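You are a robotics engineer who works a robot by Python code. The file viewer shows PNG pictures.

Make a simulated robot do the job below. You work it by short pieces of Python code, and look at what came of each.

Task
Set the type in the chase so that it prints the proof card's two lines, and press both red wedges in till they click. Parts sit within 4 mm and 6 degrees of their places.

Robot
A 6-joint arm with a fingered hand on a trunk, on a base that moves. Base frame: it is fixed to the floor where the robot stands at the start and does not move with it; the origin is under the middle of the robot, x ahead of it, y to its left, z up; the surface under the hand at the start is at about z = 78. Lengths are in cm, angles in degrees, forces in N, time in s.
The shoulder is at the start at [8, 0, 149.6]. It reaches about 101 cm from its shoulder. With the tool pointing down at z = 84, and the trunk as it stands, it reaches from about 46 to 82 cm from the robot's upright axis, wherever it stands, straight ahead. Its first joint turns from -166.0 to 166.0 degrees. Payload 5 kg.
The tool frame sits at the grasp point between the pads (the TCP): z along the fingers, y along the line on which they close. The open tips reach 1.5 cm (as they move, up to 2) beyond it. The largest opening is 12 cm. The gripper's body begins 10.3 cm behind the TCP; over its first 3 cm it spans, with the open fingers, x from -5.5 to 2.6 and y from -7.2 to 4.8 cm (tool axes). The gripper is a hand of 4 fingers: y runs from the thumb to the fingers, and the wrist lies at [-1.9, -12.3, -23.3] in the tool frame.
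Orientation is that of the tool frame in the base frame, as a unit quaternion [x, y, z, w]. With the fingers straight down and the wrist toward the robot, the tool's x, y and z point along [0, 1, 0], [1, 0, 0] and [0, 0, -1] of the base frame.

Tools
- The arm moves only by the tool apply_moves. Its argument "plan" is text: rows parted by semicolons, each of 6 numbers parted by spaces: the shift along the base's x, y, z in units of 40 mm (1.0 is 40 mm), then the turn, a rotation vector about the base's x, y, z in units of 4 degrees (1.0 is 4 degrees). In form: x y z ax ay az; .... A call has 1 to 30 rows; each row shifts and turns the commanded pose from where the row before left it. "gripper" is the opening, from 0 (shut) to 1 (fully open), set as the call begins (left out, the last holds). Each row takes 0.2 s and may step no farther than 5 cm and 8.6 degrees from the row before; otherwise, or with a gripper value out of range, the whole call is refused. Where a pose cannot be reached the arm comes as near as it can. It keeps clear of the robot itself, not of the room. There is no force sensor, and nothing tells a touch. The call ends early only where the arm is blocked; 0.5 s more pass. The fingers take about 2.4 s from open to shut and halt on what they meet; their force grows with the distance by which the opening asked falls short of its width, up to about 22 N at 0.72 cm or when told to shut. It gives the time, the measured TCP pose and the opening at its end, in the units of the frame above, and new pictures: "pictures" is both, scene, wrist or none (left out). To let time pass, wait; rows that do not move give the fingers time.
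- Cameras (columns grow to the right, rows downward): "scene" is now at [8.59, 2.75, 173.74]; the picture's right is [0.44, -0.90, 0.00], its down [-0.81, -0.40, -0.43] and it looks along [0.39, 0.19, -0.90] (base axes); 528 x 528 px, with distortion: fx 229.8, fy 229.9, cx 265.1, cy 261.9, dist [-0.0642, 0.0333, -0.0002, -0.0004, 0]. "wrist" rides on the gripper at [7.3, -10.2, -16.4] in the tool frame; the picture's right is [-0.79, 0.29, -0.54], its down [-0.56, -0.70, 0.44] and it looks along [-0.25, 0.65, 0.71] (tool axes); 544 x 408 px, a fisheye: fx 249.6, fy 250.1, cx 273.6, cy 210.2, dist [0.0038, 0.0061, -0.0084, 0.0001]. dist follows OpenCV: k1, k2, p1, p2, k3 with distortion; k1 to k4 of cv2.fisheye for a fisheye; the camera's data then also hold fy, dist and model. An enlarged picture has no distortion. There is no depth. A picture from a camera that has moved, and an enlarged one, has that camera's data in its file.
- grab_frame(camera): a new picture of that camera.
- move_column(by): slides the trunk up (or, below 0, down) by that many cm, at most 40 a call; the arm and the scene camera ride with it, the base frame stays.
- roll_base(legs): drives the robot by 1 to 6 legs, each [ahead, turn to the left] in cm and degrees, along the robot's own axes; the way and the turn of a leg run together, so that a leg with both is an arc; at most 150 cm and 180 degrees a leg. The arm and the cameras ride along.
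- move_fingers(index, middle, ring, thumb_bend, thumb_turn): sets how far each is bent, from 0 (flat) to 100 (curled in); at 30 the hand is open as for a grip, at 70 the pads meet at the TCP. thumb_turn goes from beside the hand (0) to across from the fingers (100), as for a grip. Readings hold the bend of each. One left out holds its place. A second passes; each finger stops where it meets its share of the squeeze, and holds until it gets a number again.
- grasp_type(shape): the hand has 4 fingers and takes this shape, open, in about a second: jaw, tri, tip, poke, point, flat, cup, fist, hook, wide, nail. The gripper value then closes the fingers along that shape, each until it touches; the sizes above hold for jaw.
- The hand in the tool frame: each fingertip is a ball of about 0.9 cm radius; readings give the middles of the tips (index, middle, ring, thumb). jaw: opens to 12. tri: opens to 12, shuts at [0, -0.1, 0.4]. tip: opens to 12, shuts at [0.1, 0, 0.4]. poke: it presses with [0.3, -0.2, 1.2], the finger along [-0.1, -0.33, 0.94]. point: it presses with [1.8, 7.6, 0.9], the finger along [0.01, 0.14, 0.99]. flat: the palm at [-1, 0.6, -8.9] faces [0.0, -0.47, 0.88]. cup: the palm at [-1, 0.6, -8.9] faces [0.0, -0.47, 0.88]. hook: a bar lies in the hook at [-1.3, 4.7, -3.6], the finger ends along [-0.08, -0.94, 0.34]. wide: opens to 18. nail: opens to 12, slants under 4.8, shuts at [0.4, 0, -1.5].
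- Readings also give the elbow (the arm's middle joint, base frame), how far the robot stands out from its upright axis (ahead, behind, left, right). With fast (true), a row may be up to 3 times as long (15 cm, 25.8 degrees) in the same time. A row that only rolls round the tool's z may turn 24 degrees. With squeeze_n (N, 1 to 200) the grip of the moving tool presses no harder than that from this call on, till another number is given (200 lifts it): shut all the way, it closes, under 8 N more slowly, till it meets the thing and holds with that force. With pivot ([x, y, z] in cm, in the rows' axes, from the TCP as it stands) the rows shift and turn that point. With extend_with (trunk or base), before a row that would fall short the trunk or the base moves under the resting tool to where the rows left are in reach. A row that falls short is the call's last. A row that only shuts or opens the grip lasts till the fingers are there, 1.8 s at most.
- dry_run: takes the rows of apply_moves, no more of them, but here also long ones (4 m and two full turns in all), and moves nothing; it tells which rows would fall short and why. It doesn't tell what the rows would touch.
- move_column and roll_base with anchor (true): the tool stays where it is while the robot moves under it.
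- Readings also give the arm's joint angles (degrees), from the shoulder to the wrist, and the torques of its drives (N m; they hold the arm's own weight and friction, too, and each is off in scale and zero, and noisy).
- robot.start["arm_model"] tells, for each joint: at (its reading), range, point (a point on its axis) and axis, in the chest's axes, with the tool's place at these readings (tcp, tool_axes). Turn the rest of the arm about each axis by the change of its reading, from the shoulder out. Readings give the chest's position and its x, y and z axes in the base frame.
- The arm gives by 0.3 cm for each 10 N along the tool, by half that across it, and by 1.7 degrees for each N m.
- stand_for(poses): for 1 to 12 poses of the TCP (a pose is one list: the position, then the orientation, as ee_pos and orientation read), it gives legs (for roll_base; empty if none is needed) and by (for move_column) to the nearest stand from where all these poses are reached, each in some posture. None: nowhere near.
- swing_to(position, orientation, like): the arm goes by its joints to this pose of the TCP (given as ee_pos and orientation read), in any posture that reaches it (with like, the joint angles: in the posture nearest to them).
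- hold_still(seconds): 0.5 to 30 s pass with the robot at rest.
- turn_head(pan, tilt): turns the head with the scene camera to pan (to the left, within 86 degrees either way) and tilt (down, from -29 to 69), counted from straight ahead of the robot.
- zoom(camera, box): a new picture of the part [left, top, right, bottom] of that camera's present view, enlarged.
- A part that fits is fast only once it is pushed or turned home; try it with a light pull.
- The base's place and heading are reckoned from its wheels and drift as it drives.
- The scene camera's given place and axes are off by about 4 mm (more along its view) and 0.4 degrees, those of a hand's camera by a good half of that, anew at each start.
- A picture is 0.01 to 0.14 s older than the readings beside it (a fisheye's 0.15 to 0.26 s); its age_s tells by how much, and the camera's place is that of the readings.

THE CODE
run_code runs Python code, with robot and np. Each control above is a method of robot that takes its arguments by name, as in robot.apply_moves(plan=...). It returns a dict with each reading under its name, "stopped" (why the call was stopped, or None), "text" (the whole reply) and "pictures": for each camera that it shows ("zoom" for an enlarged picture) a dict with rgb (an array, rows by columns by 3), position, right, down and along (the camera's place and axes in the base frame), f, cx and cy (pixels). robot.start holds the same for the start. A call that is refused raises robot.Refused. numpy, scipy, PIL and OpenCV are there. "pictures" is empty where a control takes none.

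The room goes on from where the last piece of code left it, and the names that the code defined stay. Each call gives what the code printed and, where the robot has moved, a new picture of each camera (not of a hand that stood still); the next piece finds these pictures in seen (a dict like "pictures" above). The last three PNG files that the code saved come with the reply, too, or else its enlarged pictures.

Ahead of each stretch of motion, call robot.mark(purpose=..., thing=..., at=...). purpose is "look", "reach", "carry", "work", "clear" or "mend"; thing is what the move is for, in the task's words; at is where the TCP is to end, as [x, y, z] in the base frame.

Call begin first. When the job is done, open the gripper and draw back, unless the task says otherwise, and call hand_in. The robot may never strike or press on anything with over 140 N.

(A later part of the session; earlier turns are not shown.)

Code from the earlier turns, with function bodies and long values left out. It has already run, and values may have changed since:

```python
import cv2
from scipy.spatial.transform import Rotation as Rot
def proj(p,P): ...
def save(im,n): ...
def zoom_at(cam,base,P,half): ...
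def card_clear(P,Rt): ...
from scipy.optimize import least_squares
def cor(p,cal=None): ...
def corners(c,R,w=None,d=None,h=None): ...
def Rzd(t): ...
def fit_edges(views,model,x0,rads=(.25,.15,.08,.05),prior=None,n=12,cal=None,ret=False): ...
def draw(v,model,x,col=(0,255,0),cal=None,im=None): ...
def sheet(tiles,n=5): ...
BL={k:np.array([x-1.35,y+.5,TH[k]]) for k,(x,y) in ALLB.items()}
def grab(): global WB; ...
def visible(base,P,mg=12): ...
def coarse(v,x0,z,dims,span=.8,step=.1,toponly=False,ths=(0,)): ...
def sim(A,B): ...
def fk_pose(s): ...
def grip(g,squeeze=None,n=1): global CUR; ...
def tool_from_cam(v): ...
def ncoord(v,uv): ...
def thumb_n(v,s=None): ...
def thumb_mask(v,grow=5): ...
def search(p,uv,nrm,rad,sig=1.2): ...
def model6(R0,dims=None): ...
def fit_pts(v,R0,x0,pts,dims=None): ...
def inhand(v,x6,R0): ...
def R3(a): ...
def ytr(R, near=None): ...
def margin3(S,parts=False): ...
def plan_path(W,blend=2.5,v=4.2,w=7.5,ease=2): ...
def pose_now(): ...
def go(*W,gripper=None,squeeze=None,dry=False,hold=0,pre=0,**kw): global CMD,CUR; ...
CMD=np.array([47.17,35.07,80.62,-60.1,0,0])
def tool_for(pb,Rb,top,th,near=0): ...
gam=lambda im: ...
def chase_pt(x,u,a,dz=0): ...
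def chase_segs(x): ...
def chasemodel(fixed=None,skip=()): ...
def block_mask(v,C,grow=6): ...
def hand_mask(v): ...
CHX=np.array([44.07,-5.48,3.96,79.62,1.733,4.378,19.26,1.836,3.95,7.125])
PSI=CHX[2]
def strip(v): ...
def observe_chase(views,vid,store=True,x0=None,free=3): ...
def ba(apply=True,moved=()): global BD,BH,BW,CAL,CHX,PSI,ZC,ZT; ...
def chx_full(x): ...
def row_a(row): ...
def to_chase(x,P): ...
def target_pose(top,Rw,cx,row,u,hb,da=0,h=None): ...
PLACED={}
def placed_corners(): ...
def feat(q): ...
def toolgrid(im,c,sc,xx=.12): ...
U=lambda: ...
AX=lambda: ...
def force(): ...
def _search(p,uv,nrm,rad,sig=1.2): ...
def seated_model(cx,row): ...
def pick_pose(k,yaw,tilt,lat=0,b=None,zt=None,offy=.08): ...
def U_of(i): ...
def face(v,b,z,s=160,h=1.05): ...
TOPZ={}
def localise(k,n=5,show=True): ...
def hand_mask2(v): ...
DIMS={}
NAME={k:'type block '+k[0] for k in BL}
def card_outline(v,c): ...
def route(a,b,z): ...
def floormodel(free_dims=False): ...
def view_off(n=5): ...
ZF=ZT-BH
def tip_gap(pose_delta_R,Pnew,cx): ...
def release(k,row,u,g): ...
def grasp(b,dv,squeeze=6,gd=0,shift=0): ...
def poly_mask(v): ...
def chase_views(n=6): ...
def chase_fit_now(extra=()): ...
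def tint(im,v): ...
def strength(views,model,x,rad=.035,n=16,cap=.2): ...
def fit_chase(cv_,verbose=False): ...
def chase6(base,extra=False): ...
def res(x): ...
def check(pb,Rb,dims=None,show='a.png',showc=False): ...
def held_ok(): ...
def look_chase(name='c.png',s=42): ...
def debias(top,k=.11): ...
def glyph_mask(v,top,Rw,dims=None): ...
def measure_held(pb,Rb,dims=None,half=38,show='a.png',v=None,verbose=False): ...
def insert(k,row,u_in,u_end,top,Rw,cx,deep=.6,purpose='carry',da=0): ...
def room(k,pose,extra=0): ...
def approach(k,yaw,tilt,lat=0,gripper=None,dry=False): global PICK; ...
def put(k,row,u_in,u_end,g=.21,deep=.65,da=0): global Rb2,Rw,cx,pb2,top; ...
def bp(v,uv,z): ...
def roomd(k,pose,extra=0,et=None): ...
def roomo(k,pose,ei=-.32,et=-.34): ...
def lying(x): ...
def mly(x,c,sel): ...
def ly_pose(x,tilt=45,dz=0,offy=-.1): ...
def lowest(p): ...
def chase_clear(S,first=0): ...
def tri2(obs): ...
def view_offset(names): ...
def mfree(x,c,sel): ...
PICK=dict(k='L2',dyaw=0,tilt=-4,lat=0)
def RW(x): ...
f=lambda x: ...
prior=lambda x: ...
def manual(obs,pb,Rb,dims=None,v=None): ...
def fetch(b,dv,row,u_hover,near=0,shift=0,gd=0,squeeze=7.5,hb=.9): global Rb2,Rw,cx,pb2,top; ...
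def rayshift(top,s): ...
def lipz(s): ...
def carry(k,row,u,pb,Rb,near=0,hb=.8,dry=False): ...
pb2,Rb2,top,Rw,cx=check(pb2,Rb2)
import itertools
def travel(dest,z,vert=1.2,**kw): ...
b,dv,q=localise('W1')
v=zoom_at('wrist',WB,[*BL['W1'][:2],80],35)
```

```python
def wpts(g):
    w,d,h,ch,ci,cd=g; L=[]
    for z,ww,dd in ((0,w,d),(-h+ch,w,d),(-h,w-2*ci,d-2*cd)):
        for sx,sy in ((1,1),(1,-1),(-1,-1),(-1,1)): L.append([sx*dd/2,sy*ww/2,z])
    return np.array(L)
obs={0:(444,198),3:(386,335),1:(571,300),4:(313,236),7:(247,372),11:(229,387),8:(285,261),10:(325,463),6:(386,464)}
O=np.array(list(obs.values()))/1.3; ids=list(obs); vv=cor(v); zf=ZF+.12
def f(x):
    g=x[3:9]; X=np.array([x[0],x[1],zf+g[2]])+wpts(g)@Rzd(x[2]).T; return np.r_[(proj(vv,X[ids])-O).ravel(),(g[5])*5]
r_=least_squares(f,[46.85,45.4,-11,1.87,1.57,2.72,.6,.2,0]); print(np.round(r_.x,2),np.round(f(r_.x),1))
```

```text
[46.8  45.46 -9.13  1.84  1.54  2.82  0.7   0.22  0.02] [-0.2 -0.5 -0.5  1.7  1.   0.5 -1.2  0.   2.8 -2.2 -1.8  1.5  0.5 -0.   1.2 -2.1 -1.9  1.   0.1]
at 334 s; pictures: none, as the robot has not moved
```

```python
WG=(1.86,1.56,2.79,.7,.22,0); WP=wpts(WG)
WF=[(0,1,2,3),(0,1,5,9,8,4),(3,2,6,10,11,7),(0,3,7,4),(1,2,6,5),(4,7,11,8),(5,6,10,9),(8,9,10,11)]
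def wedges_vis(C,o,minc=.05):
    ctr=C.mean(0); cnt={}
    for f_ in WF:
        Q=C[list(f_)]; n=np.cross(Q[1]-Q[0],Q[2]-Q[1]); n/=np.linalg.norm(n); m_=Q.mean(0); n*=np.sign(n@(m_-ctr)); d=o-m_; d/=np.linalg.norm(d)
        if n@d>minc:
            for a,b_ in zip(f_,f_[1:]+f_[:1]): e=(min(a,b_),max(a,b_)); cnt[e]=cnt.get(e,0)+1
    return sorted(e for e,c in cnt.items() if not(e in ((4,7),(5,6)) and c==2))
model6_box=model6
def model6(R0,dims=None):
    if dims is None or dims[2]<2.5: return model6_box(R0,dims)
    def m(x,c,sel):
        C=x[:3]+WP@(Rot.from_rotvec(np.radians(x[3:6])).as_matrix()@R0).T
        if sel is None: sel=wedges_vis(C,np.array(c['position']))
        return C[np.array(sel)],sel
    return m
def wmodel(z):
    def m(x,c,sel):
        C=np.array([x[0],x[1],z])+WP@Rzd(x[2]).T
        if sel is None: sel=wedges_vis(C,np.array(c['position']))
        return C[np.array(sel)],sel
    return m
for k in ('W1','W2'): DIMS[k]=WG[:3]; TOPZ[k]=ZF+WG[2]
v['_mask']=hand_mask2(v); x,q=fit_edges([v],wmodel(TOPZ['W1']+.12),r_.x[:3],rads=(.1,.06,.04)); print(x,q); save(gam(draw(v,wmodel(TOPZ['W1']+.12),x)),'b.png')
b=np.r_[x[:2]-[.08,-.07],x[2]]; PICK['dyaw']=0
fetch(b,dv,0,18.25,gd=-.1,squeeze=9,hb=.55)
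```

```text
[ 46.81866283  45.45786696 -10.36755867] (np.float64(0.9411764705882353), 119)
t 334.8 rows 3 margin 10 card 15.7 at [ 46.8   45.51  81.43  -9.8  -12.47  -0.01] err [ 0.28  0.1  -0.13  0.57  0.53 -0.01] w 2.27 tips [0.06, 2.08, 0.44] [-0.02, -2.17, 0.37] 
t 336.1 at [ 46.79  45.52  81.44  -9.8  -12.47  -0.01] w 1.32 tips [0.2, 1.67, 0.53] [-0.04, -1.37, 0.24] 
held: in tool [ 0.02  0.2  -0.12] change [-0.06  0.05 -0.08] [ 4.5 -0.5 -2.3] q 0.99/184 s 103 off 0.01 | top [46.99 45.5  81.53] up [ 4.8 -0.6] th -8.5
via (6, 0, 0, 5)
t 339.1 rows 14 margin 8 card 6.2 at [ 42.5   12.77  83.23   2.34 -12.12  -4.8 ] err [0.31 0.11 0.1  0.55 0.25 0.18] w 1.31 tips [0.2, 1.67, 0.53] [0.07, -1.44, 0.33] 
held: in tool [ 0.07  0.21 -0.11] change [0.05 0.   0.01] [ 0.   0.4 -0.4] q 0.97/182 s 113 off 0.04 | top [42.56 12.87 83.13] up [ 0.2 -0.6] th 5.0
chase [-0.23  0.06 -0.11 -0.07] q 0.98/209 foot u 18.33 a -0.00 z 0.49 a range -0.80 0.79 tool z-cmd -0.04
at 339 s; pictures: scene, wrist, b.png, p.png, a.png
```

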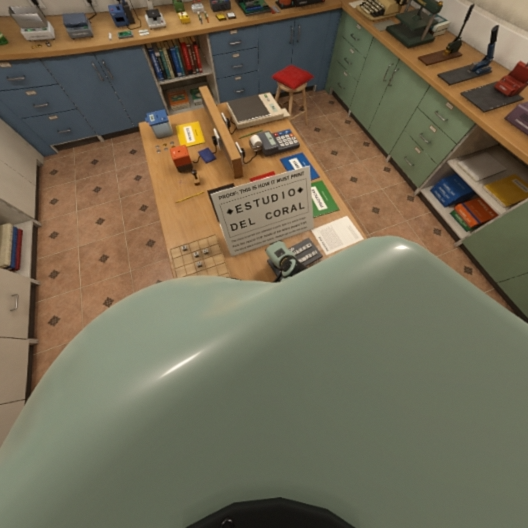

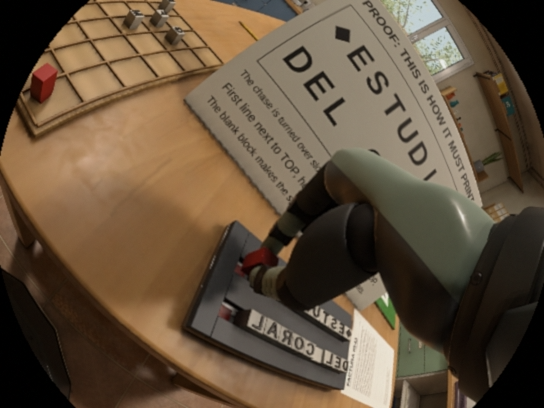

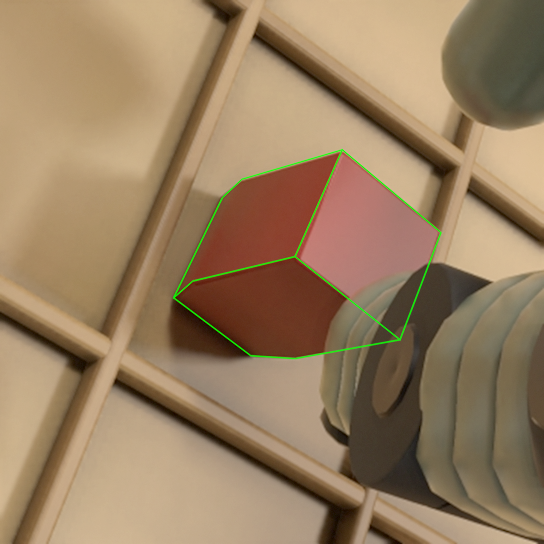

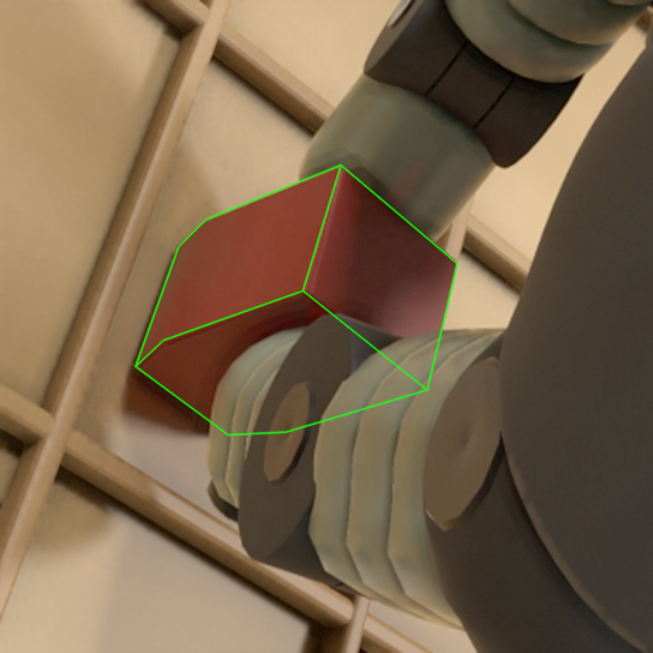

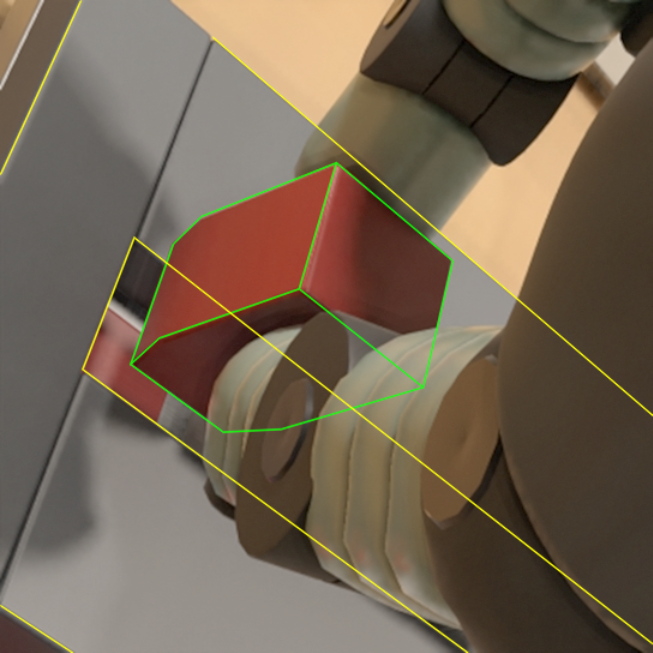

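```python
P,R=tool_from_cam(WB); g_=tip_gap(R,P,cx); print('tip gap',g_); h=WG[2]
T0=target_pose(top,Rw,cx,0,18.27,.33,da=-.015,h=h); print(np.round(T0-CMD,2))
T1=T0.copy(); T1[2]-=.33+.5
robot.mark(purpose='carry',thing=NAME['W1'],at=T1[:3].tolist())
go(T0,T1,v=.17,w=1.5,ease=0,blend=.04,hold=2); print(force()); pb0,Rb0=pb2,Rb2
pb2,Rb2,top,Rw,cx=check(pb2,Rb2,DIMS['W1']); P,R=tool_from_cam(WB); print(np.round(to_chase(cx,corners(P+R@pb0,R@Rb0,*DIMS['W1'])[4:]),2),tip_gap(R,P,cx))
```

```text
tip gap 1.460994117477611
[-0.02 -0.03 -0.16 -0.96 -0.57 -0.15]
t 340.8 rows 8 margin 24 card 8.8 at [ 42.47  12.68  82.1    1.06 -12.89  -5.1 ] err [ 0.3   0.05 -0.04  0.22  0.06  0.03] w 1.12 tips [0.2, 1.67, 0.53] [0.13, -1.38, 0.38] 
[ 3.8 -1.6]
held: in tool [ 0.11  0.21 -0.12] change [ 0.04  0.   -0.01] [ 0.8 -1.6  0.6] q 0.94/161 s 79 off 0.01 | top [42.66 12.82 82.27] up [0.6 1.8] th 3.1
chase [-0.06 -0.07 -0.05  0.15] q 0.98/191 foot u 18.31 a -0.07 z -0.60 a range -0.86 0.73 tool z-cmd -0.14
[[19.27  0.75 -0.61]
 [17.41  0.74 -0.6 ]
 [17.41 -0.82 -0.6 ]
 [19.27 -0.81 -0.61]] 0.30645634985695835
at 341 s; pictures: scene, wrist, a.png
```

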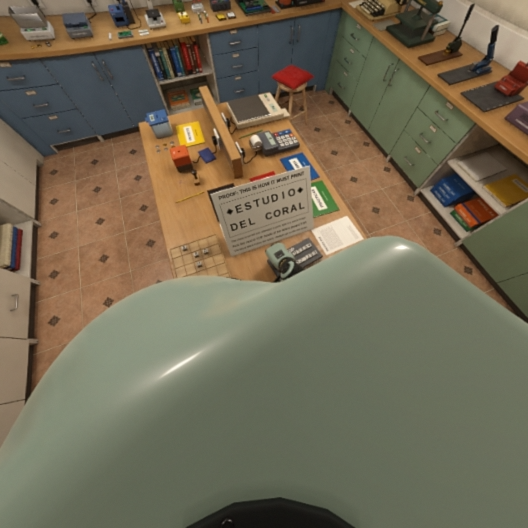

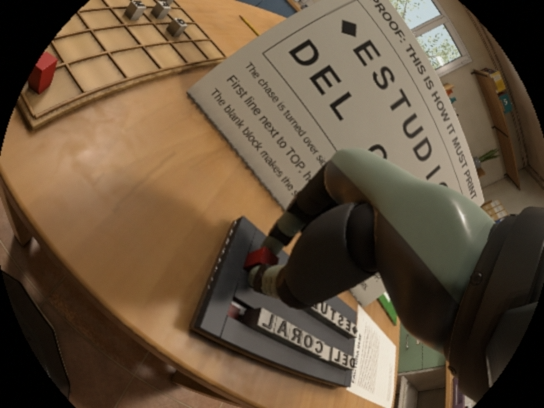

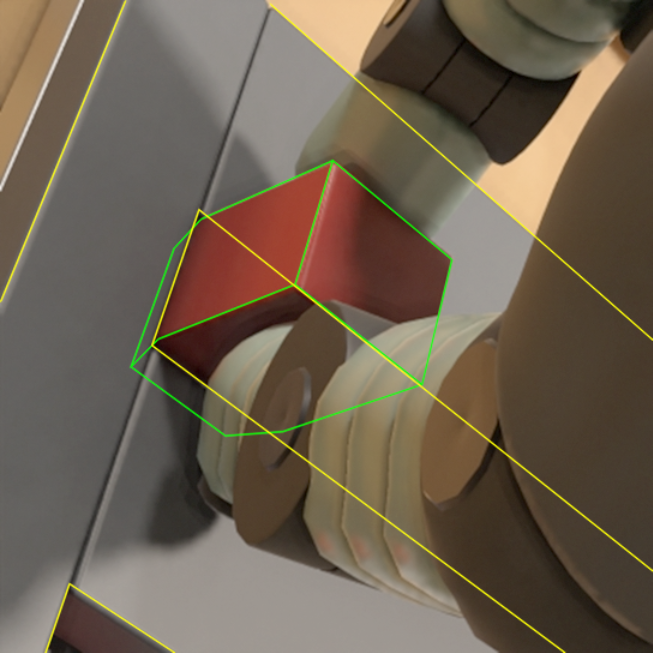

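```python
release('W1',0,18.31,.19); del PLACED['W1']
def wedge_now(row,u=18.3,z=2.2,name='a.png'):
    grab(); t0=chase_pt(CHX,u,row_a(row),z); Cs=[corners(chase_pt(CHX,18.3,row_a(r),2.1),Rzd(PSI),*WG[:3]) for r in WIN]
    cx_,q,_=chase_fit_now(Cs); v=zoom_at('wrist',WB,t0-[0,0,.8],32); v['_mask']=hand_mask2(v)
    return cx_,v
WIN=[0]
cx_,v=wedge_now(0); print(np.round(cx_[:4]-CHX[:4],2))
def wseat(cx_,row):
    def m(x,c,sel):
        Rr=Rzd(cx_[2]+x[3])@Rot.from_rotvec(np.radians([x[4],x[5],0])).as_matrix(); t=chase_pt(cx_,x[0],row_a(row)+x[1],x[2])
        C=t+WP@Rr.T; C[4:8]=C[:4]+(C[4:8]-C[:4])*min(1,(x[2]-.05)/2.09)
        if sel is None: sel=[e for e in wedges_vis(t+WP@Rr.T,np.array(c['position'])) if e[0]<4]
        return C[np.array(sel)],sel
    return m
m=wseat(cx_,0); x,q=fit_edges([v],m,np.array([18.3,0,2.15,0,0,0]),rads=(.2,.12,.07,.04),prior=lambda x:np.r_[x[1]*.6,x[3:]*.01]); print(np.round(x,2),q)
save(cv2.resize(gam(draw(v,chasemodel(cx_),cx_,(255,255,0),im=draw(v,m,x))),None,fx=1.3,fy=1.3),'a.png')
S=approach('W2',-75.6,-5,dry=True)
```

```text
t 342.3 at [ 42.47  12.72  82.11   1.06 -12.89  -5.1 ] w 2.25 tips [0.14, 2.03, 0.41] [0.04, -2.19, 0.36] 
[-0.05 -0.07 -0.03  0.15]
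[18.04  0.25  1.63 -1.14 -1.26  0.02] (np.float64(0.958904109589041), 73)
via (6, 0, 0, 0)
rows 14 margin 9 card 8.1 every row is in reach
at 342 s; pictures: scene, wrist, a.png
```

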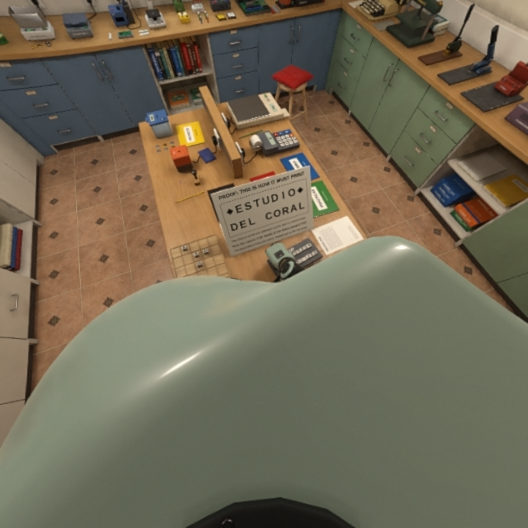

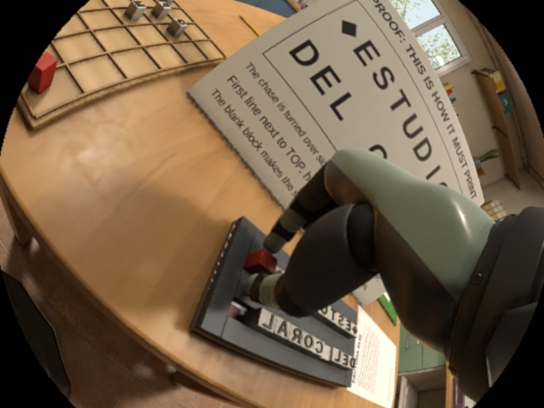

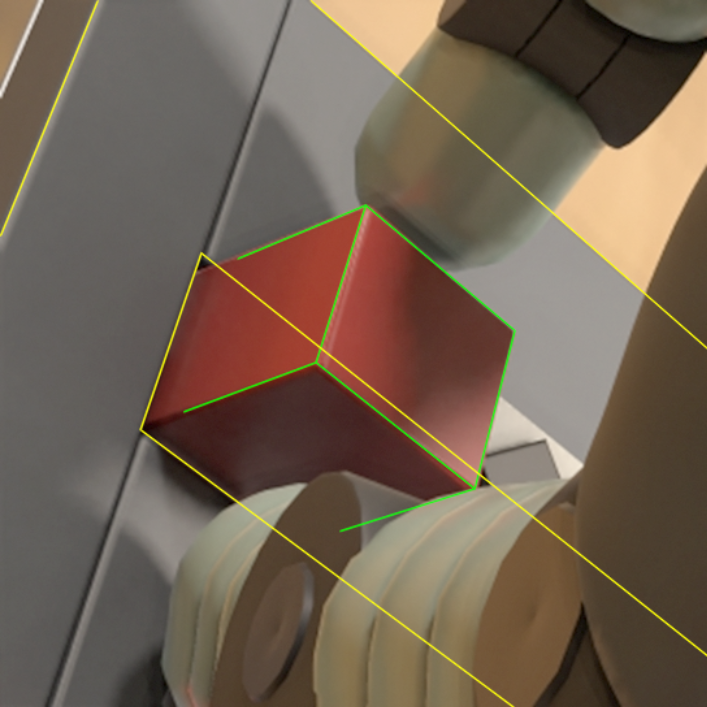

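```python
approach('W2',-75.6,-5,gripper=.19)
vA=look_chase(); Sx=robot.grab_frame(camera='scene')['pictures']['scene']; HZ0=zoom_at('scene',Sx,chase_pt(CHX,18,-2,1.5),12); save(HZ0['rgb'],'b.png')
grab(); P,R=tool_from_cam(WB); off,q=view_offset([j for j in ('M','G','F','B') if visible(WB,[*BL[j][:2],80],30)]); print(np.round(off,2),q,np.round(P-off[:3]-CMD[:3],2))
v=zoom_at('wrist',WB,[*BL['W2'][:2],80.3],35); v['_mask']=hand_mask2(v); mm=wmodel(TOPZ['W2']+off[2])
x0=coarse(v,BL['W2'],TOPZ['W2']+off[2],DIMS['W2'],span=.4,step=.08,toponly=True,ths=(-6,0,6)); x,q=fit_edges([v],mm,x0,rads=(.14,.08,.05)); print(x,q); save(gam(draw(v,mm,x)),'a.png'); save(HZ0['rgb'],'b.png')
```

```text
via (6, 0, 0, 0)
t 345.4 rows 14 margin 9 card 8.1 at [ 40.96  37.7   83.71 -75.63  -4.75  -0.09] err [ 0.33  0.2  -0.12 -0.03  0.25 -0.09] w 2.23 tips [0.14, 2.03, 0.41] [0.04, -2.19, 0.36] 
[ 0.03 -0.07 -0.21  0.05] (np.float64(0.7476923076923077), 325) [0.38 0.11 0.05]
[ 40.64009187  37.28628533 -76.41308373] (np.float64(0.8942307692307693), 104)
at 345 s; pictures: scene, wrist, c.png, a.png, b.png
```

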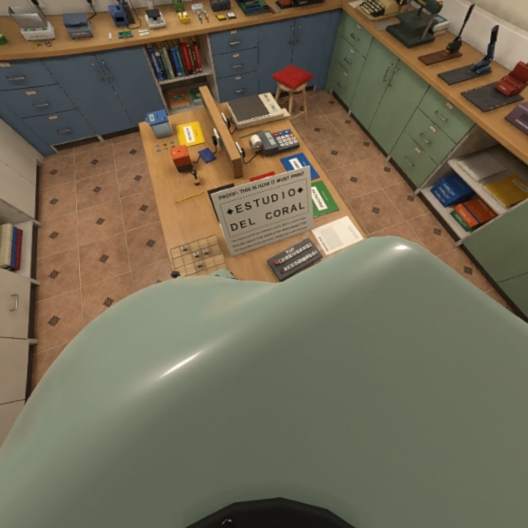

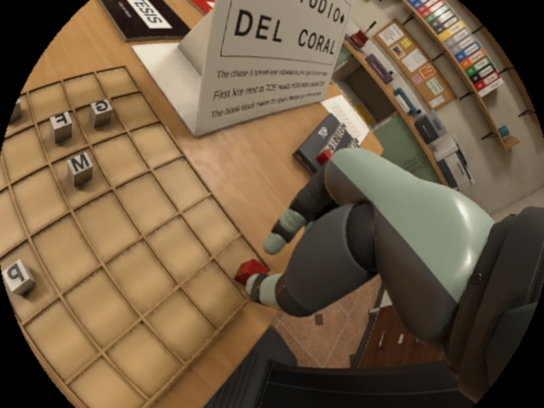

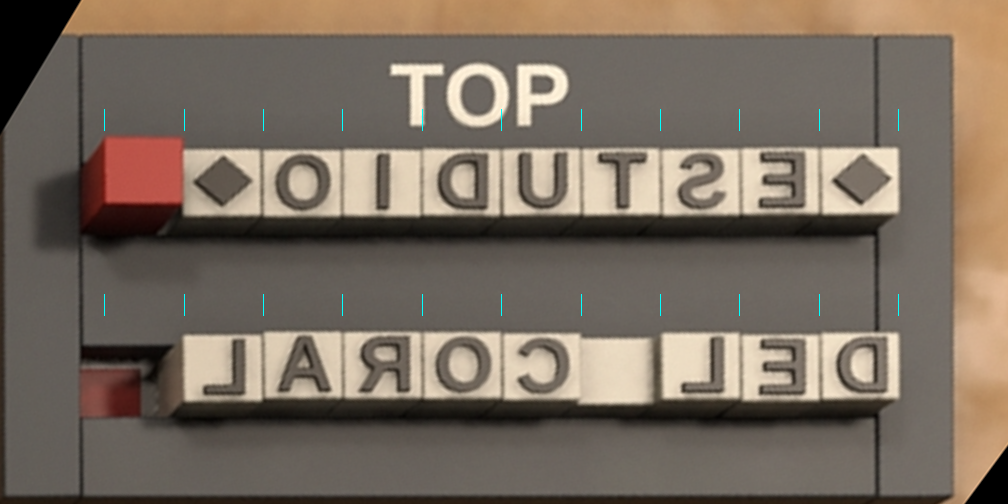

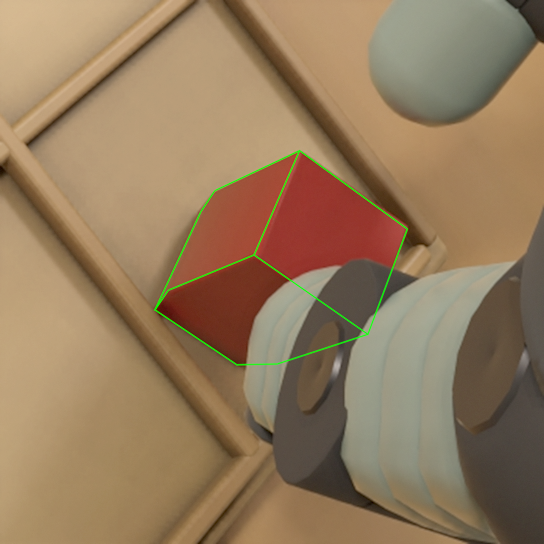

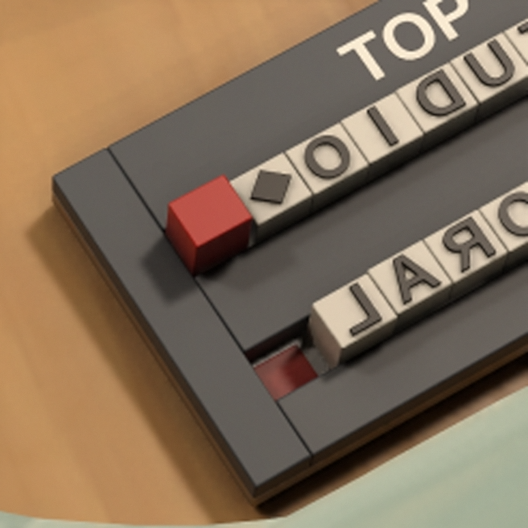

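```python
off[2]=-.12; mm=wmodel(TOPZ['W2']+off[2]); x,q=fit_edges([v],mm,x,rads=(.14,.08,.05)); print(x,q)
b=np.r_[x[:2]-off[:2],x[2]]; dv=P-off[:3]-CMD[:3]; PICK['dyaw']=0; print(b,dv)
fetch(b,dv,1,18.22,gd=-.1,squeeze=9,hb=.55)
```

```text
[ 40.66471916  37.33972632 -76.32550973] (np.float64(0.9230769230769231), 104)
[ 40.63932036  37.41313075 -76.32550973] [ 0.38410831  0.11479513 -0.0410636 ]
t 346.4 rows 3 margin 16 card 14.6 at [ 40.52  37.39  81.38 -75.86  -4.85   0.02] err [ 0.33  0.19 -0.18  0.46  0.15  0.02] w 2.23 tips [0.14, 2.03, 0.41] [0.04, -2.19, 0.36] 
t 347.7 at [ 40.51  37.39  81.42 -75.98  -4.86  -0.1 ] w 1.34 tips [0.16, 1.44, 0.39] [-0.04, -1.58, 0.4] 
held: in tool [ 0.23 -0.01 -0.21] change [ 0.07  0.06 -0.15] [ 2.8  0.7 -2.1] q 0.96/180 s 96 off 0.03 | top [40.75 37.25 81.63] up [-0.2 -3.1] th -74.1
via (6, 0, 0, 10)
t 351.0 rows 15 margin 9 card 10.5 at [38.48 12.08 83.01  1.96 -5.57 -2.99] err [ 0.45 -0.05 -0.07 -0.05  0.12 -0.  ] w 1.16 tips [0.18, 1.48, 0.54] [-0.07, -1.43, 0.32] 
held: in tool [ 0.24  0.05 -0.14] change [0.01 0.06 0.07] [ 0.4 -0.6  0.5] q 0.98/182 s 109 off -0.00 | top [38.51 12.36 83.21] up [0.3 0.5] th 3.6
chase [ 0.   -0.05 -0.08  0.14] q 0.93/138 foot u 18.20 a 0.09 z 0.36 a range -0.70 0.88 tool z-cmd -0.12
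at 351 s; pictures: scene, wrist, p.png, a.png
```

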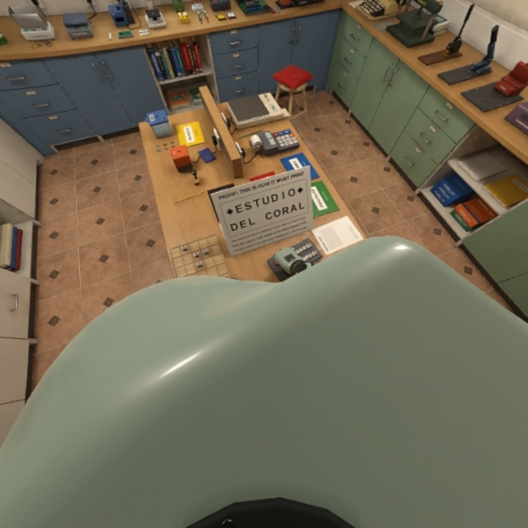

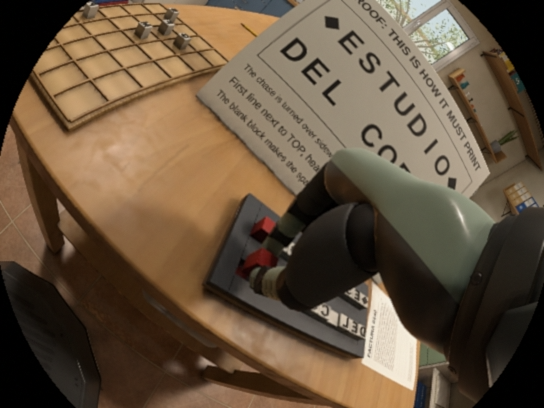

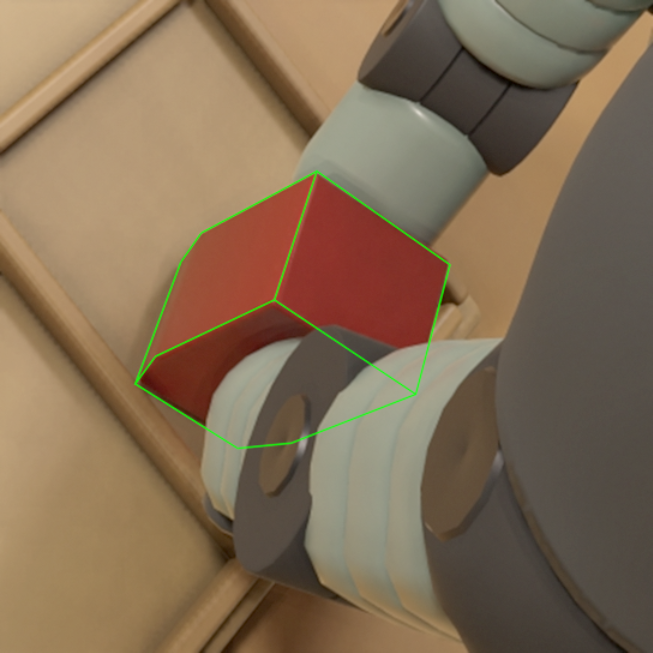

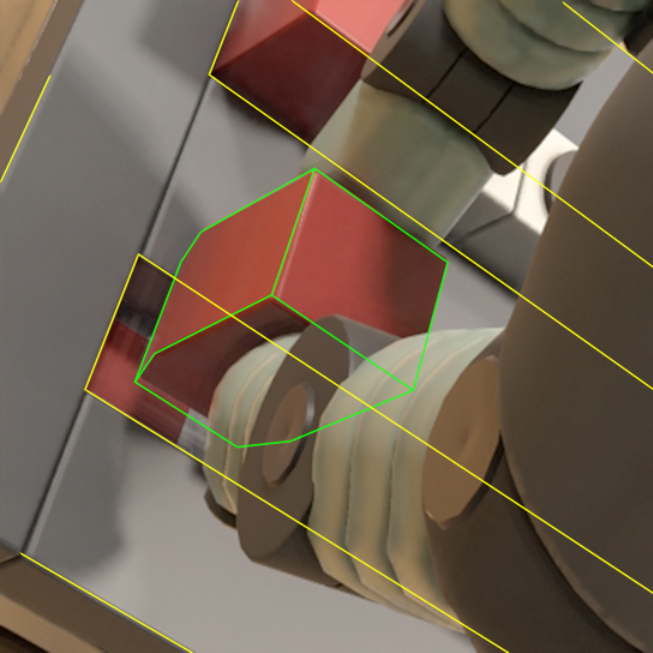

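```python
P,R=tool_from_cam(WB); print('tip gap',tip_gap(R,P,cx)); h=WG[2]
T0=target_pose(top,Rw,cx,1,18.25,.33,da=-.005,h=h); print(np.round(T0-CMD,2))
T1=T0.copy(); T1[2]-=.33+.55
robot.mark(purpose='carry',thing=NAME['W2'],at=T1[:3].tolist())
go(T0,T1,v=.15,w=1.5,ease=0,blend=.03,hold=2); print(force()); pb0,Rb0=pb2,Rb2
pb2,Rb2,top,Rw,cx=check(pb2,Rb2,DIMS['W2']); P,R=tool_from_cam(WB); print(np.round(to_chase(cx,corners(P+R@pb0,R@Rb0,*DIMS['W1'])[4:]),2),tip_gap(R,P,cx))
```

```text
tip gap 1.3970904355631717
[-0.11  0.02 -0.03  0.49  0.49 -0.31]
t 352.9 rows 9 margin 26 card 12.6 at [38.18 12.13 82.51  2.92 -5.2  -3.52] err [ 0.26 -0.02  0.34  0.42 -0.   -0.22] w 1.21 tips [0.18, 1.38, 0.48] [-0.07, -1.43, 0.32] 
[9.3 4.9]
held: in tool [ 0.21  0.01 -0.21] change [-0.03 -0.04 -0.08] [-3.8  0.5 -0.7] q 0.98/181 s 107 off 0.04 | top [38.21 12.37 82.69] up [-3.8 -0.5] th 5.5
chase [-0.15 -0.09 -0.08  0.02] q 0.95/119 foot u 18.28 a 0.14 z -0.05 a range -0.66 0.94 tool z-cmd 0.30
[[19.21 -3.61 -0.13]
 [17.35 -3.59 -0.12]
 [17.34 -5.15 -0.13]
 [19.2  -5.17 -0.13]] 0.8949650184385831
at 353 s; pictures: scene, wrist, a.png
```

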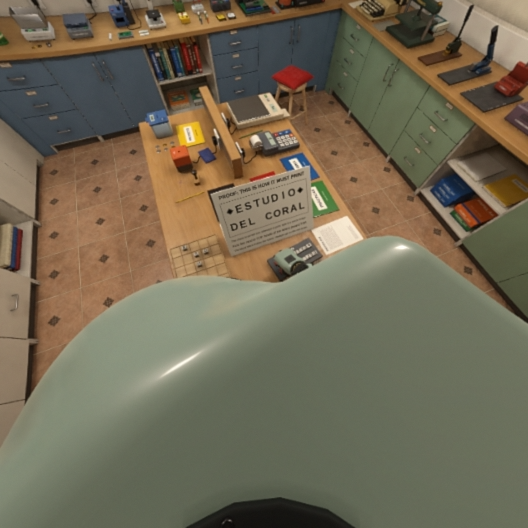

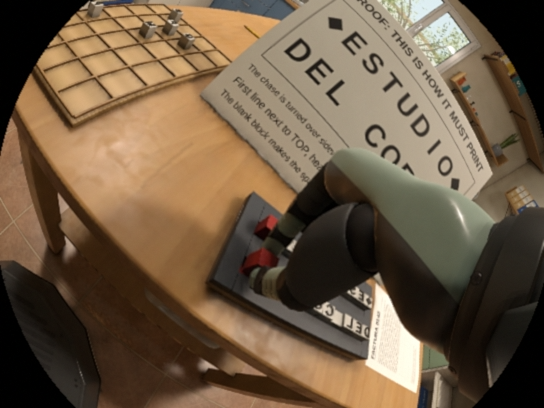

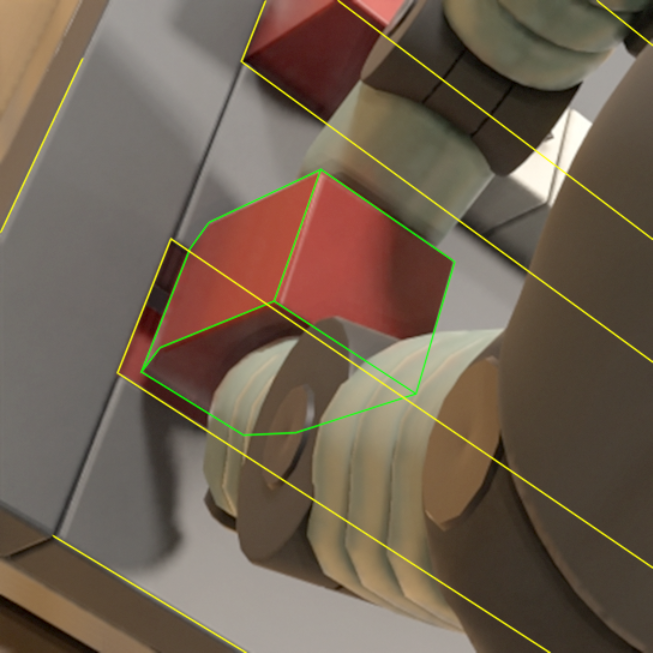

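```python
A=CMD.copy(); A[2]+=.8
T=target_pose(top,Rw,cx,1,18.27,.3+.4,da=-.06,h=h); T[4]=CMD[4]; B=T.copy(); B[2]=max(T[2]+.18,A[2]); print(np.round(T-CMD,2))
robot.mark(purpose='mend',thing=NAME['W2'],at=T[:3].tolist())
go(A,B,T,v=.5,w=4,ease=0,blend=.15,hold=2); print(force())
pb2,Rb2,top,Rw,cx=check(pb2,Rb2,DIMS['W2']); print(np.round(to_chase(cx,corners(top,Rw,*DIMS['W2'])[4:])-[0,row_a(1),0],2))
```

```text
[-0.03 -0.    0.76 -1.06  0.    3.89]
t 354.1 rows 5 margin 27 card 12.7 at [38.22 12.27 82.9   1.81 -5.26  0.49] err [ 0.33  0.12 -0.03  0.37 -0.07 -0.1 ] w 1.19 tips [0.23, 1.5, 0.52] [-0.07, -1.43, 0.32] 
[ 2.8 -2.6]
held: in tool [ 0.23  0.04 -0.13] change [0.02 0.04 0.08] [ 3.5 -0.3  0.6] q 0.98/181 s 106 off -0.01 | top [38.24 12.41 82.93] up [3.6 0. ] th 3.1
chase [-0.19 -0.07  0.12  0.29] q 0.95/113 foot u 18.32 a -0.08 z -0.07 a range -0.88 0.72 tool z-cmd -0.40
[[19.23  0.72 -0.12]
 [17.37  0.68 -0.12]
 [17.4  -0.88 -0.02]
 [19.26 -0.84 -0.02]]
at 354 s; pictures: scene, wrist, a.png
```

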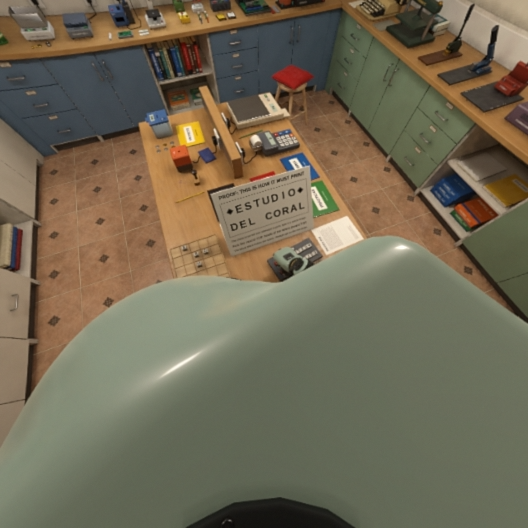

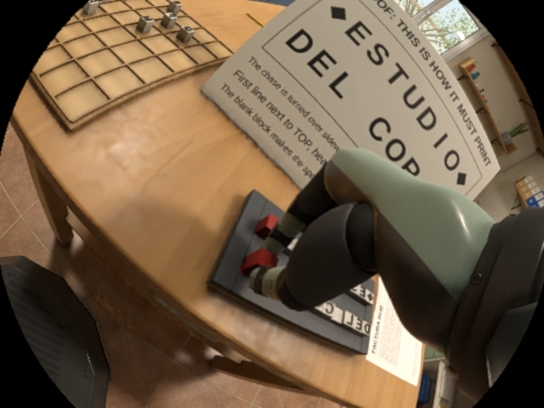

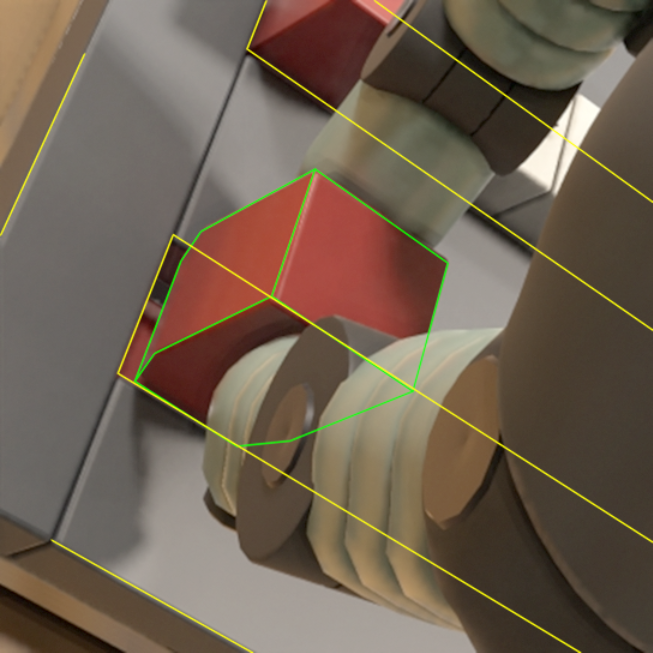

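```python
C=corners(top,Rw,*DIMS['W2']); cx_,q,cv_=chase_fit_now([C,corners(chase_pt(CHX,18.3,0,2.),Rzd(PSI),*WG[:3])]); print(np.round(cx_[:4]-CHX[:4],2),q,tool_from_cam(WB)[0]-CMD[:3])
save(sheet([cv2.resize(tint(gam(draw(v,chasemodel(cx_),cx_)),v),(450,450)) for v in cv_],3),'b.png')
```

```text
[-0.19 -0.07  0.12  0.29] (np.float64(1.0), 101) [ 0.30364287  0.01945986 -0.1021687 ]
at 354 s; pictures: b.png
```

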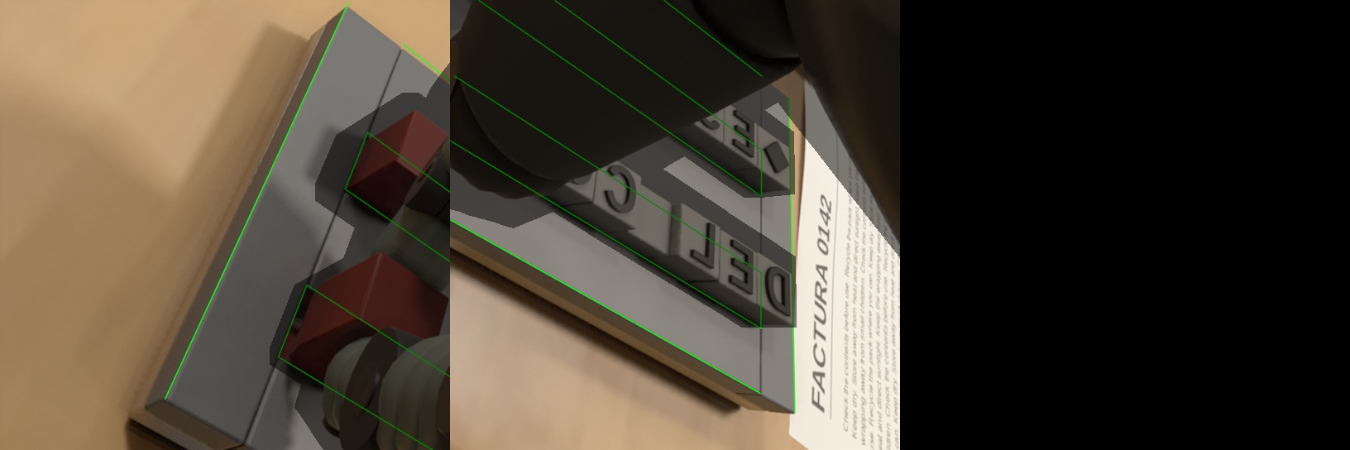

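```python
W_,P_,L_,E_,A1_,A2_=CHX[4:10]; print(np.round(CHX,2))
def chase_fit2(extra=(),zpr=.0):
    vs=chase_views()
    for u,a in ((L_-1.5,-A2_+.5),(L_,-P_),(L_,0),(L_-.5,A1_)):
        X=chase_pt(CHX,u,a)
        if visible(WB,X,10): v=zoom_at('wrist',WB,X,32); v['_mask']=thumb_mask(v)|poly_mask(v); vs.append(v)
    for v in vs:
        for C in list(extra)+placed_corners(): v['_mask']|=block_mask(v,C,6)
    S0=chase_segs(CHX); S0=np.concatenate([np.stack([S0[:,0]+(S0[:,1]-S0[:,0])*t,S0[:,0]+(S0[:,1]-S0[:,0])*(t+.5)],1) for i,t in enumerate((0,.5))]); skip=[i+j*len(S0)//2 for i in (24,25,26,29,30,31) for j in (0,1)]
    loc=to_chase(CHX,S0.reshape(-1,3))
    def m(x,c,sel):
        xx=np.r_[x,CHX[4:]]; S=np.array([chase_pt(xx,*l) for l in loc]).reshape(-1,2,3)
        if sel is None: uv=proj(c,S.mean(1)); sel=[i for i in range(len(S)) if -100<uv[i,0]<640 and -100<uv[i,1]<640 and i not in skip]
        return S[sel],sel
    P,R=tool_from_cam(WB); ze=P[2]-CMD[2]+.06; best=None
    for dz in (ze,ze+.2,ze-.2):
        x0=CHX[:4]+[P[0]-CMD[0]-.4-(dz-ze)*.6,-.05,0,dz]
        x,q=fit_edges(vs,m,x0,rads=(.2,.12,.07,.04),prior=lambda x:np.repeat((x-CHX[:4]-[0,0,0,ze])*[.02,.02,.02,.03+zpr],8)); s=strength(vs,m,x); print(np.round(x-CHX[:4],2),np.round(q,2),round(s))
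        if best is None or s>best[0]: best=(s,x,q)
    save(sheet([cv2.resize(tint(gam(draw(v,m,best[1])),v),(420,420)) for v in vs],3),'b.png')
    return chx_full(best[1])
W1C=corners(chase_pt(CHX,18.3,0,2.),Rzd(PSI),*WG[:3])
cx2=chase_fit2([C,W1C]); print(np.round(to_chase(cx2,corners(top,Rw,*DIMS['W2'])[4:])-[0,row_a(1),0],2))
```

```text
[44.08 -5.45  4.17 79.93  1.75  4.39 19.27  1.83  3.95  7.15]
[-0.1  -0.15  0.1   0.06] [  0.99 291.  ] 315
[-0.19 -0.07  0.1   0.29] [  0.99 297.  ] 321
[-0.13  0.16 -0.01  0.03] [  0.86 287.  ] 229
[[19.23  0.71 -0.12]
 [17.37  0.67 -0.12]
 [17.4  -0.88 -0.02]
 [19.26 -0.85 -0.02]]
at 354 s; pictures: b.png
```

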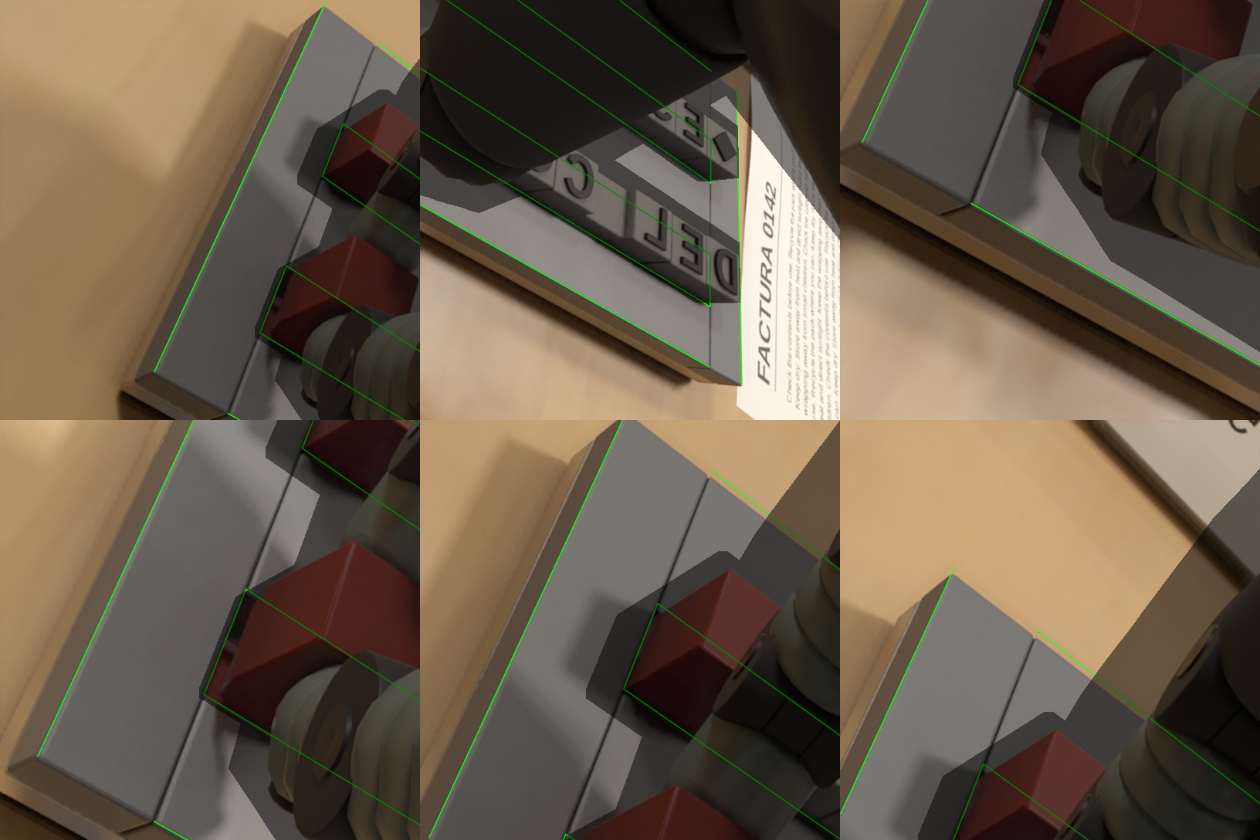

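```python
cx2=chx_full(CHX[:4]+[-.1,-.15,.1,.06]); print(np.round(to_chase(cx2,corners(top,Rw,*DIMS['W2'])[4:])-[0,row_a(1),0],2))
vs=[zoom_at('wrist',WB,chase_pt(CHX,u,a),24) for u,a in ((L_,A1_),(L_,-.9),(L_,-P_-.5),(L_,-A2_))]
def m(x,c,sel):
    S=np.array([[chase_pt(cx2,u0,a0),chase_pt(cx2,u1,a1)] for u0,a0,u1,a1 in [(L_-2,a,L_+e,a) for a,e in ((A1_,E_),(-A2_,E_),(W_/2,0),(-W_/2,0),(-P_+W_/2,0),(-P_-W_/2,0))]+[(L_,A1_,L_,-A2_),(L_+E_,A1_,L_+E_,-A2_)]]); return S,list(range(len(S)))
save(sheet([gam(draw(v,m,cx2)) for v in vs],2),'b.png')
```

```text
[[19.31  0.62  0.12]
 [17.45  0.58  0.11]
 [17.49 -0.97  0.21]
 [19.35 -0.93  0.22]]
at 354 s; pictures: b.png
```

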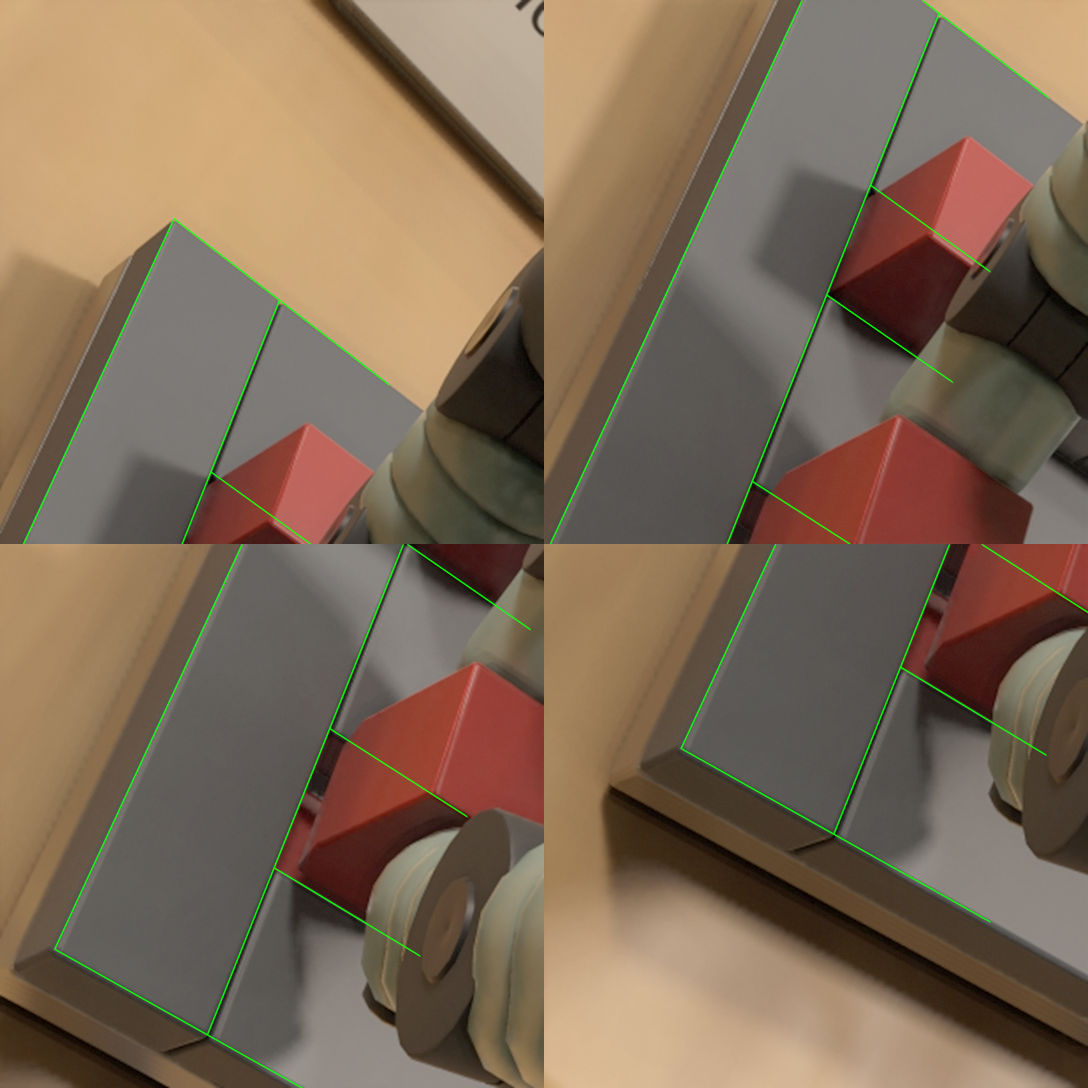

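```python
T=target_pose(top,Rw,cx2,1,18.21,.2,da=-.02,h=h); T[4]=CMD[4]; print(np.round(T-CMD,2))
robot.mark(purpose='mend',thing=NAME['W2'],at=T[:3].tolist())
go(T,v=.3,w=2,ease=0,hold=2); print(force())
pb2,Rb2,top,Rw,cx=check(pb2,Rb2,DIMS['W2']); C=corners(top,Rw,*DIMS['W2'])
cx2=chase_fit2([C,W1C],zpr=.1); print(np.round(to_chase(cx2,C[4:])-[0,row_a(1),0],2))
```

```text
[ 0.01 -0.18  0.04  0.88  0.   -3.59]
t 355.0 rows 4 margin 27 card 12.8 at [38.28 12.04 82.89  2.8  -5.1  -2.8 ] err [ 0.38  0.07 -0.08  0.48  0.1   0.2 ] w 1.19 tips [0.23, 1.5, 0.52] [-0.07, -1.43, 0.32] 
[ 0.8 -1.1]
held: in tool [ 0.22  0.05 -0.11] change [-0.01  0.01  0.02] [-0.6 -0.1 -0.2] q 0.96/181 s 109 off 0.00 | top [38.31 12.29 82.94] up [-0.6 -0.1] th 4.6
chase [-0.07  0.02  0.14  0.02] q 0.95/134 foot u 18.10 a 0.07 z 0.20 a range -0.72 0.85 tool z-cmd -0.15
[-0.07  0.02  0.11  0.02] [  0.99 413.  ] 468
[-0.07  0.02  0.11  0.02] [  0.99 413.  ] 468
[-0.07  0.02  0.11  0.02] [  0.99 413.  ] 468
[[19.04  0.84  0.21]
 [17.18  0.85  0.21]
 [17.17 -0.71  0.19]
 [19.03 -0.72  0.2 ]]
at 355 s; pictures: scene, wrist, a.png, b.png
```

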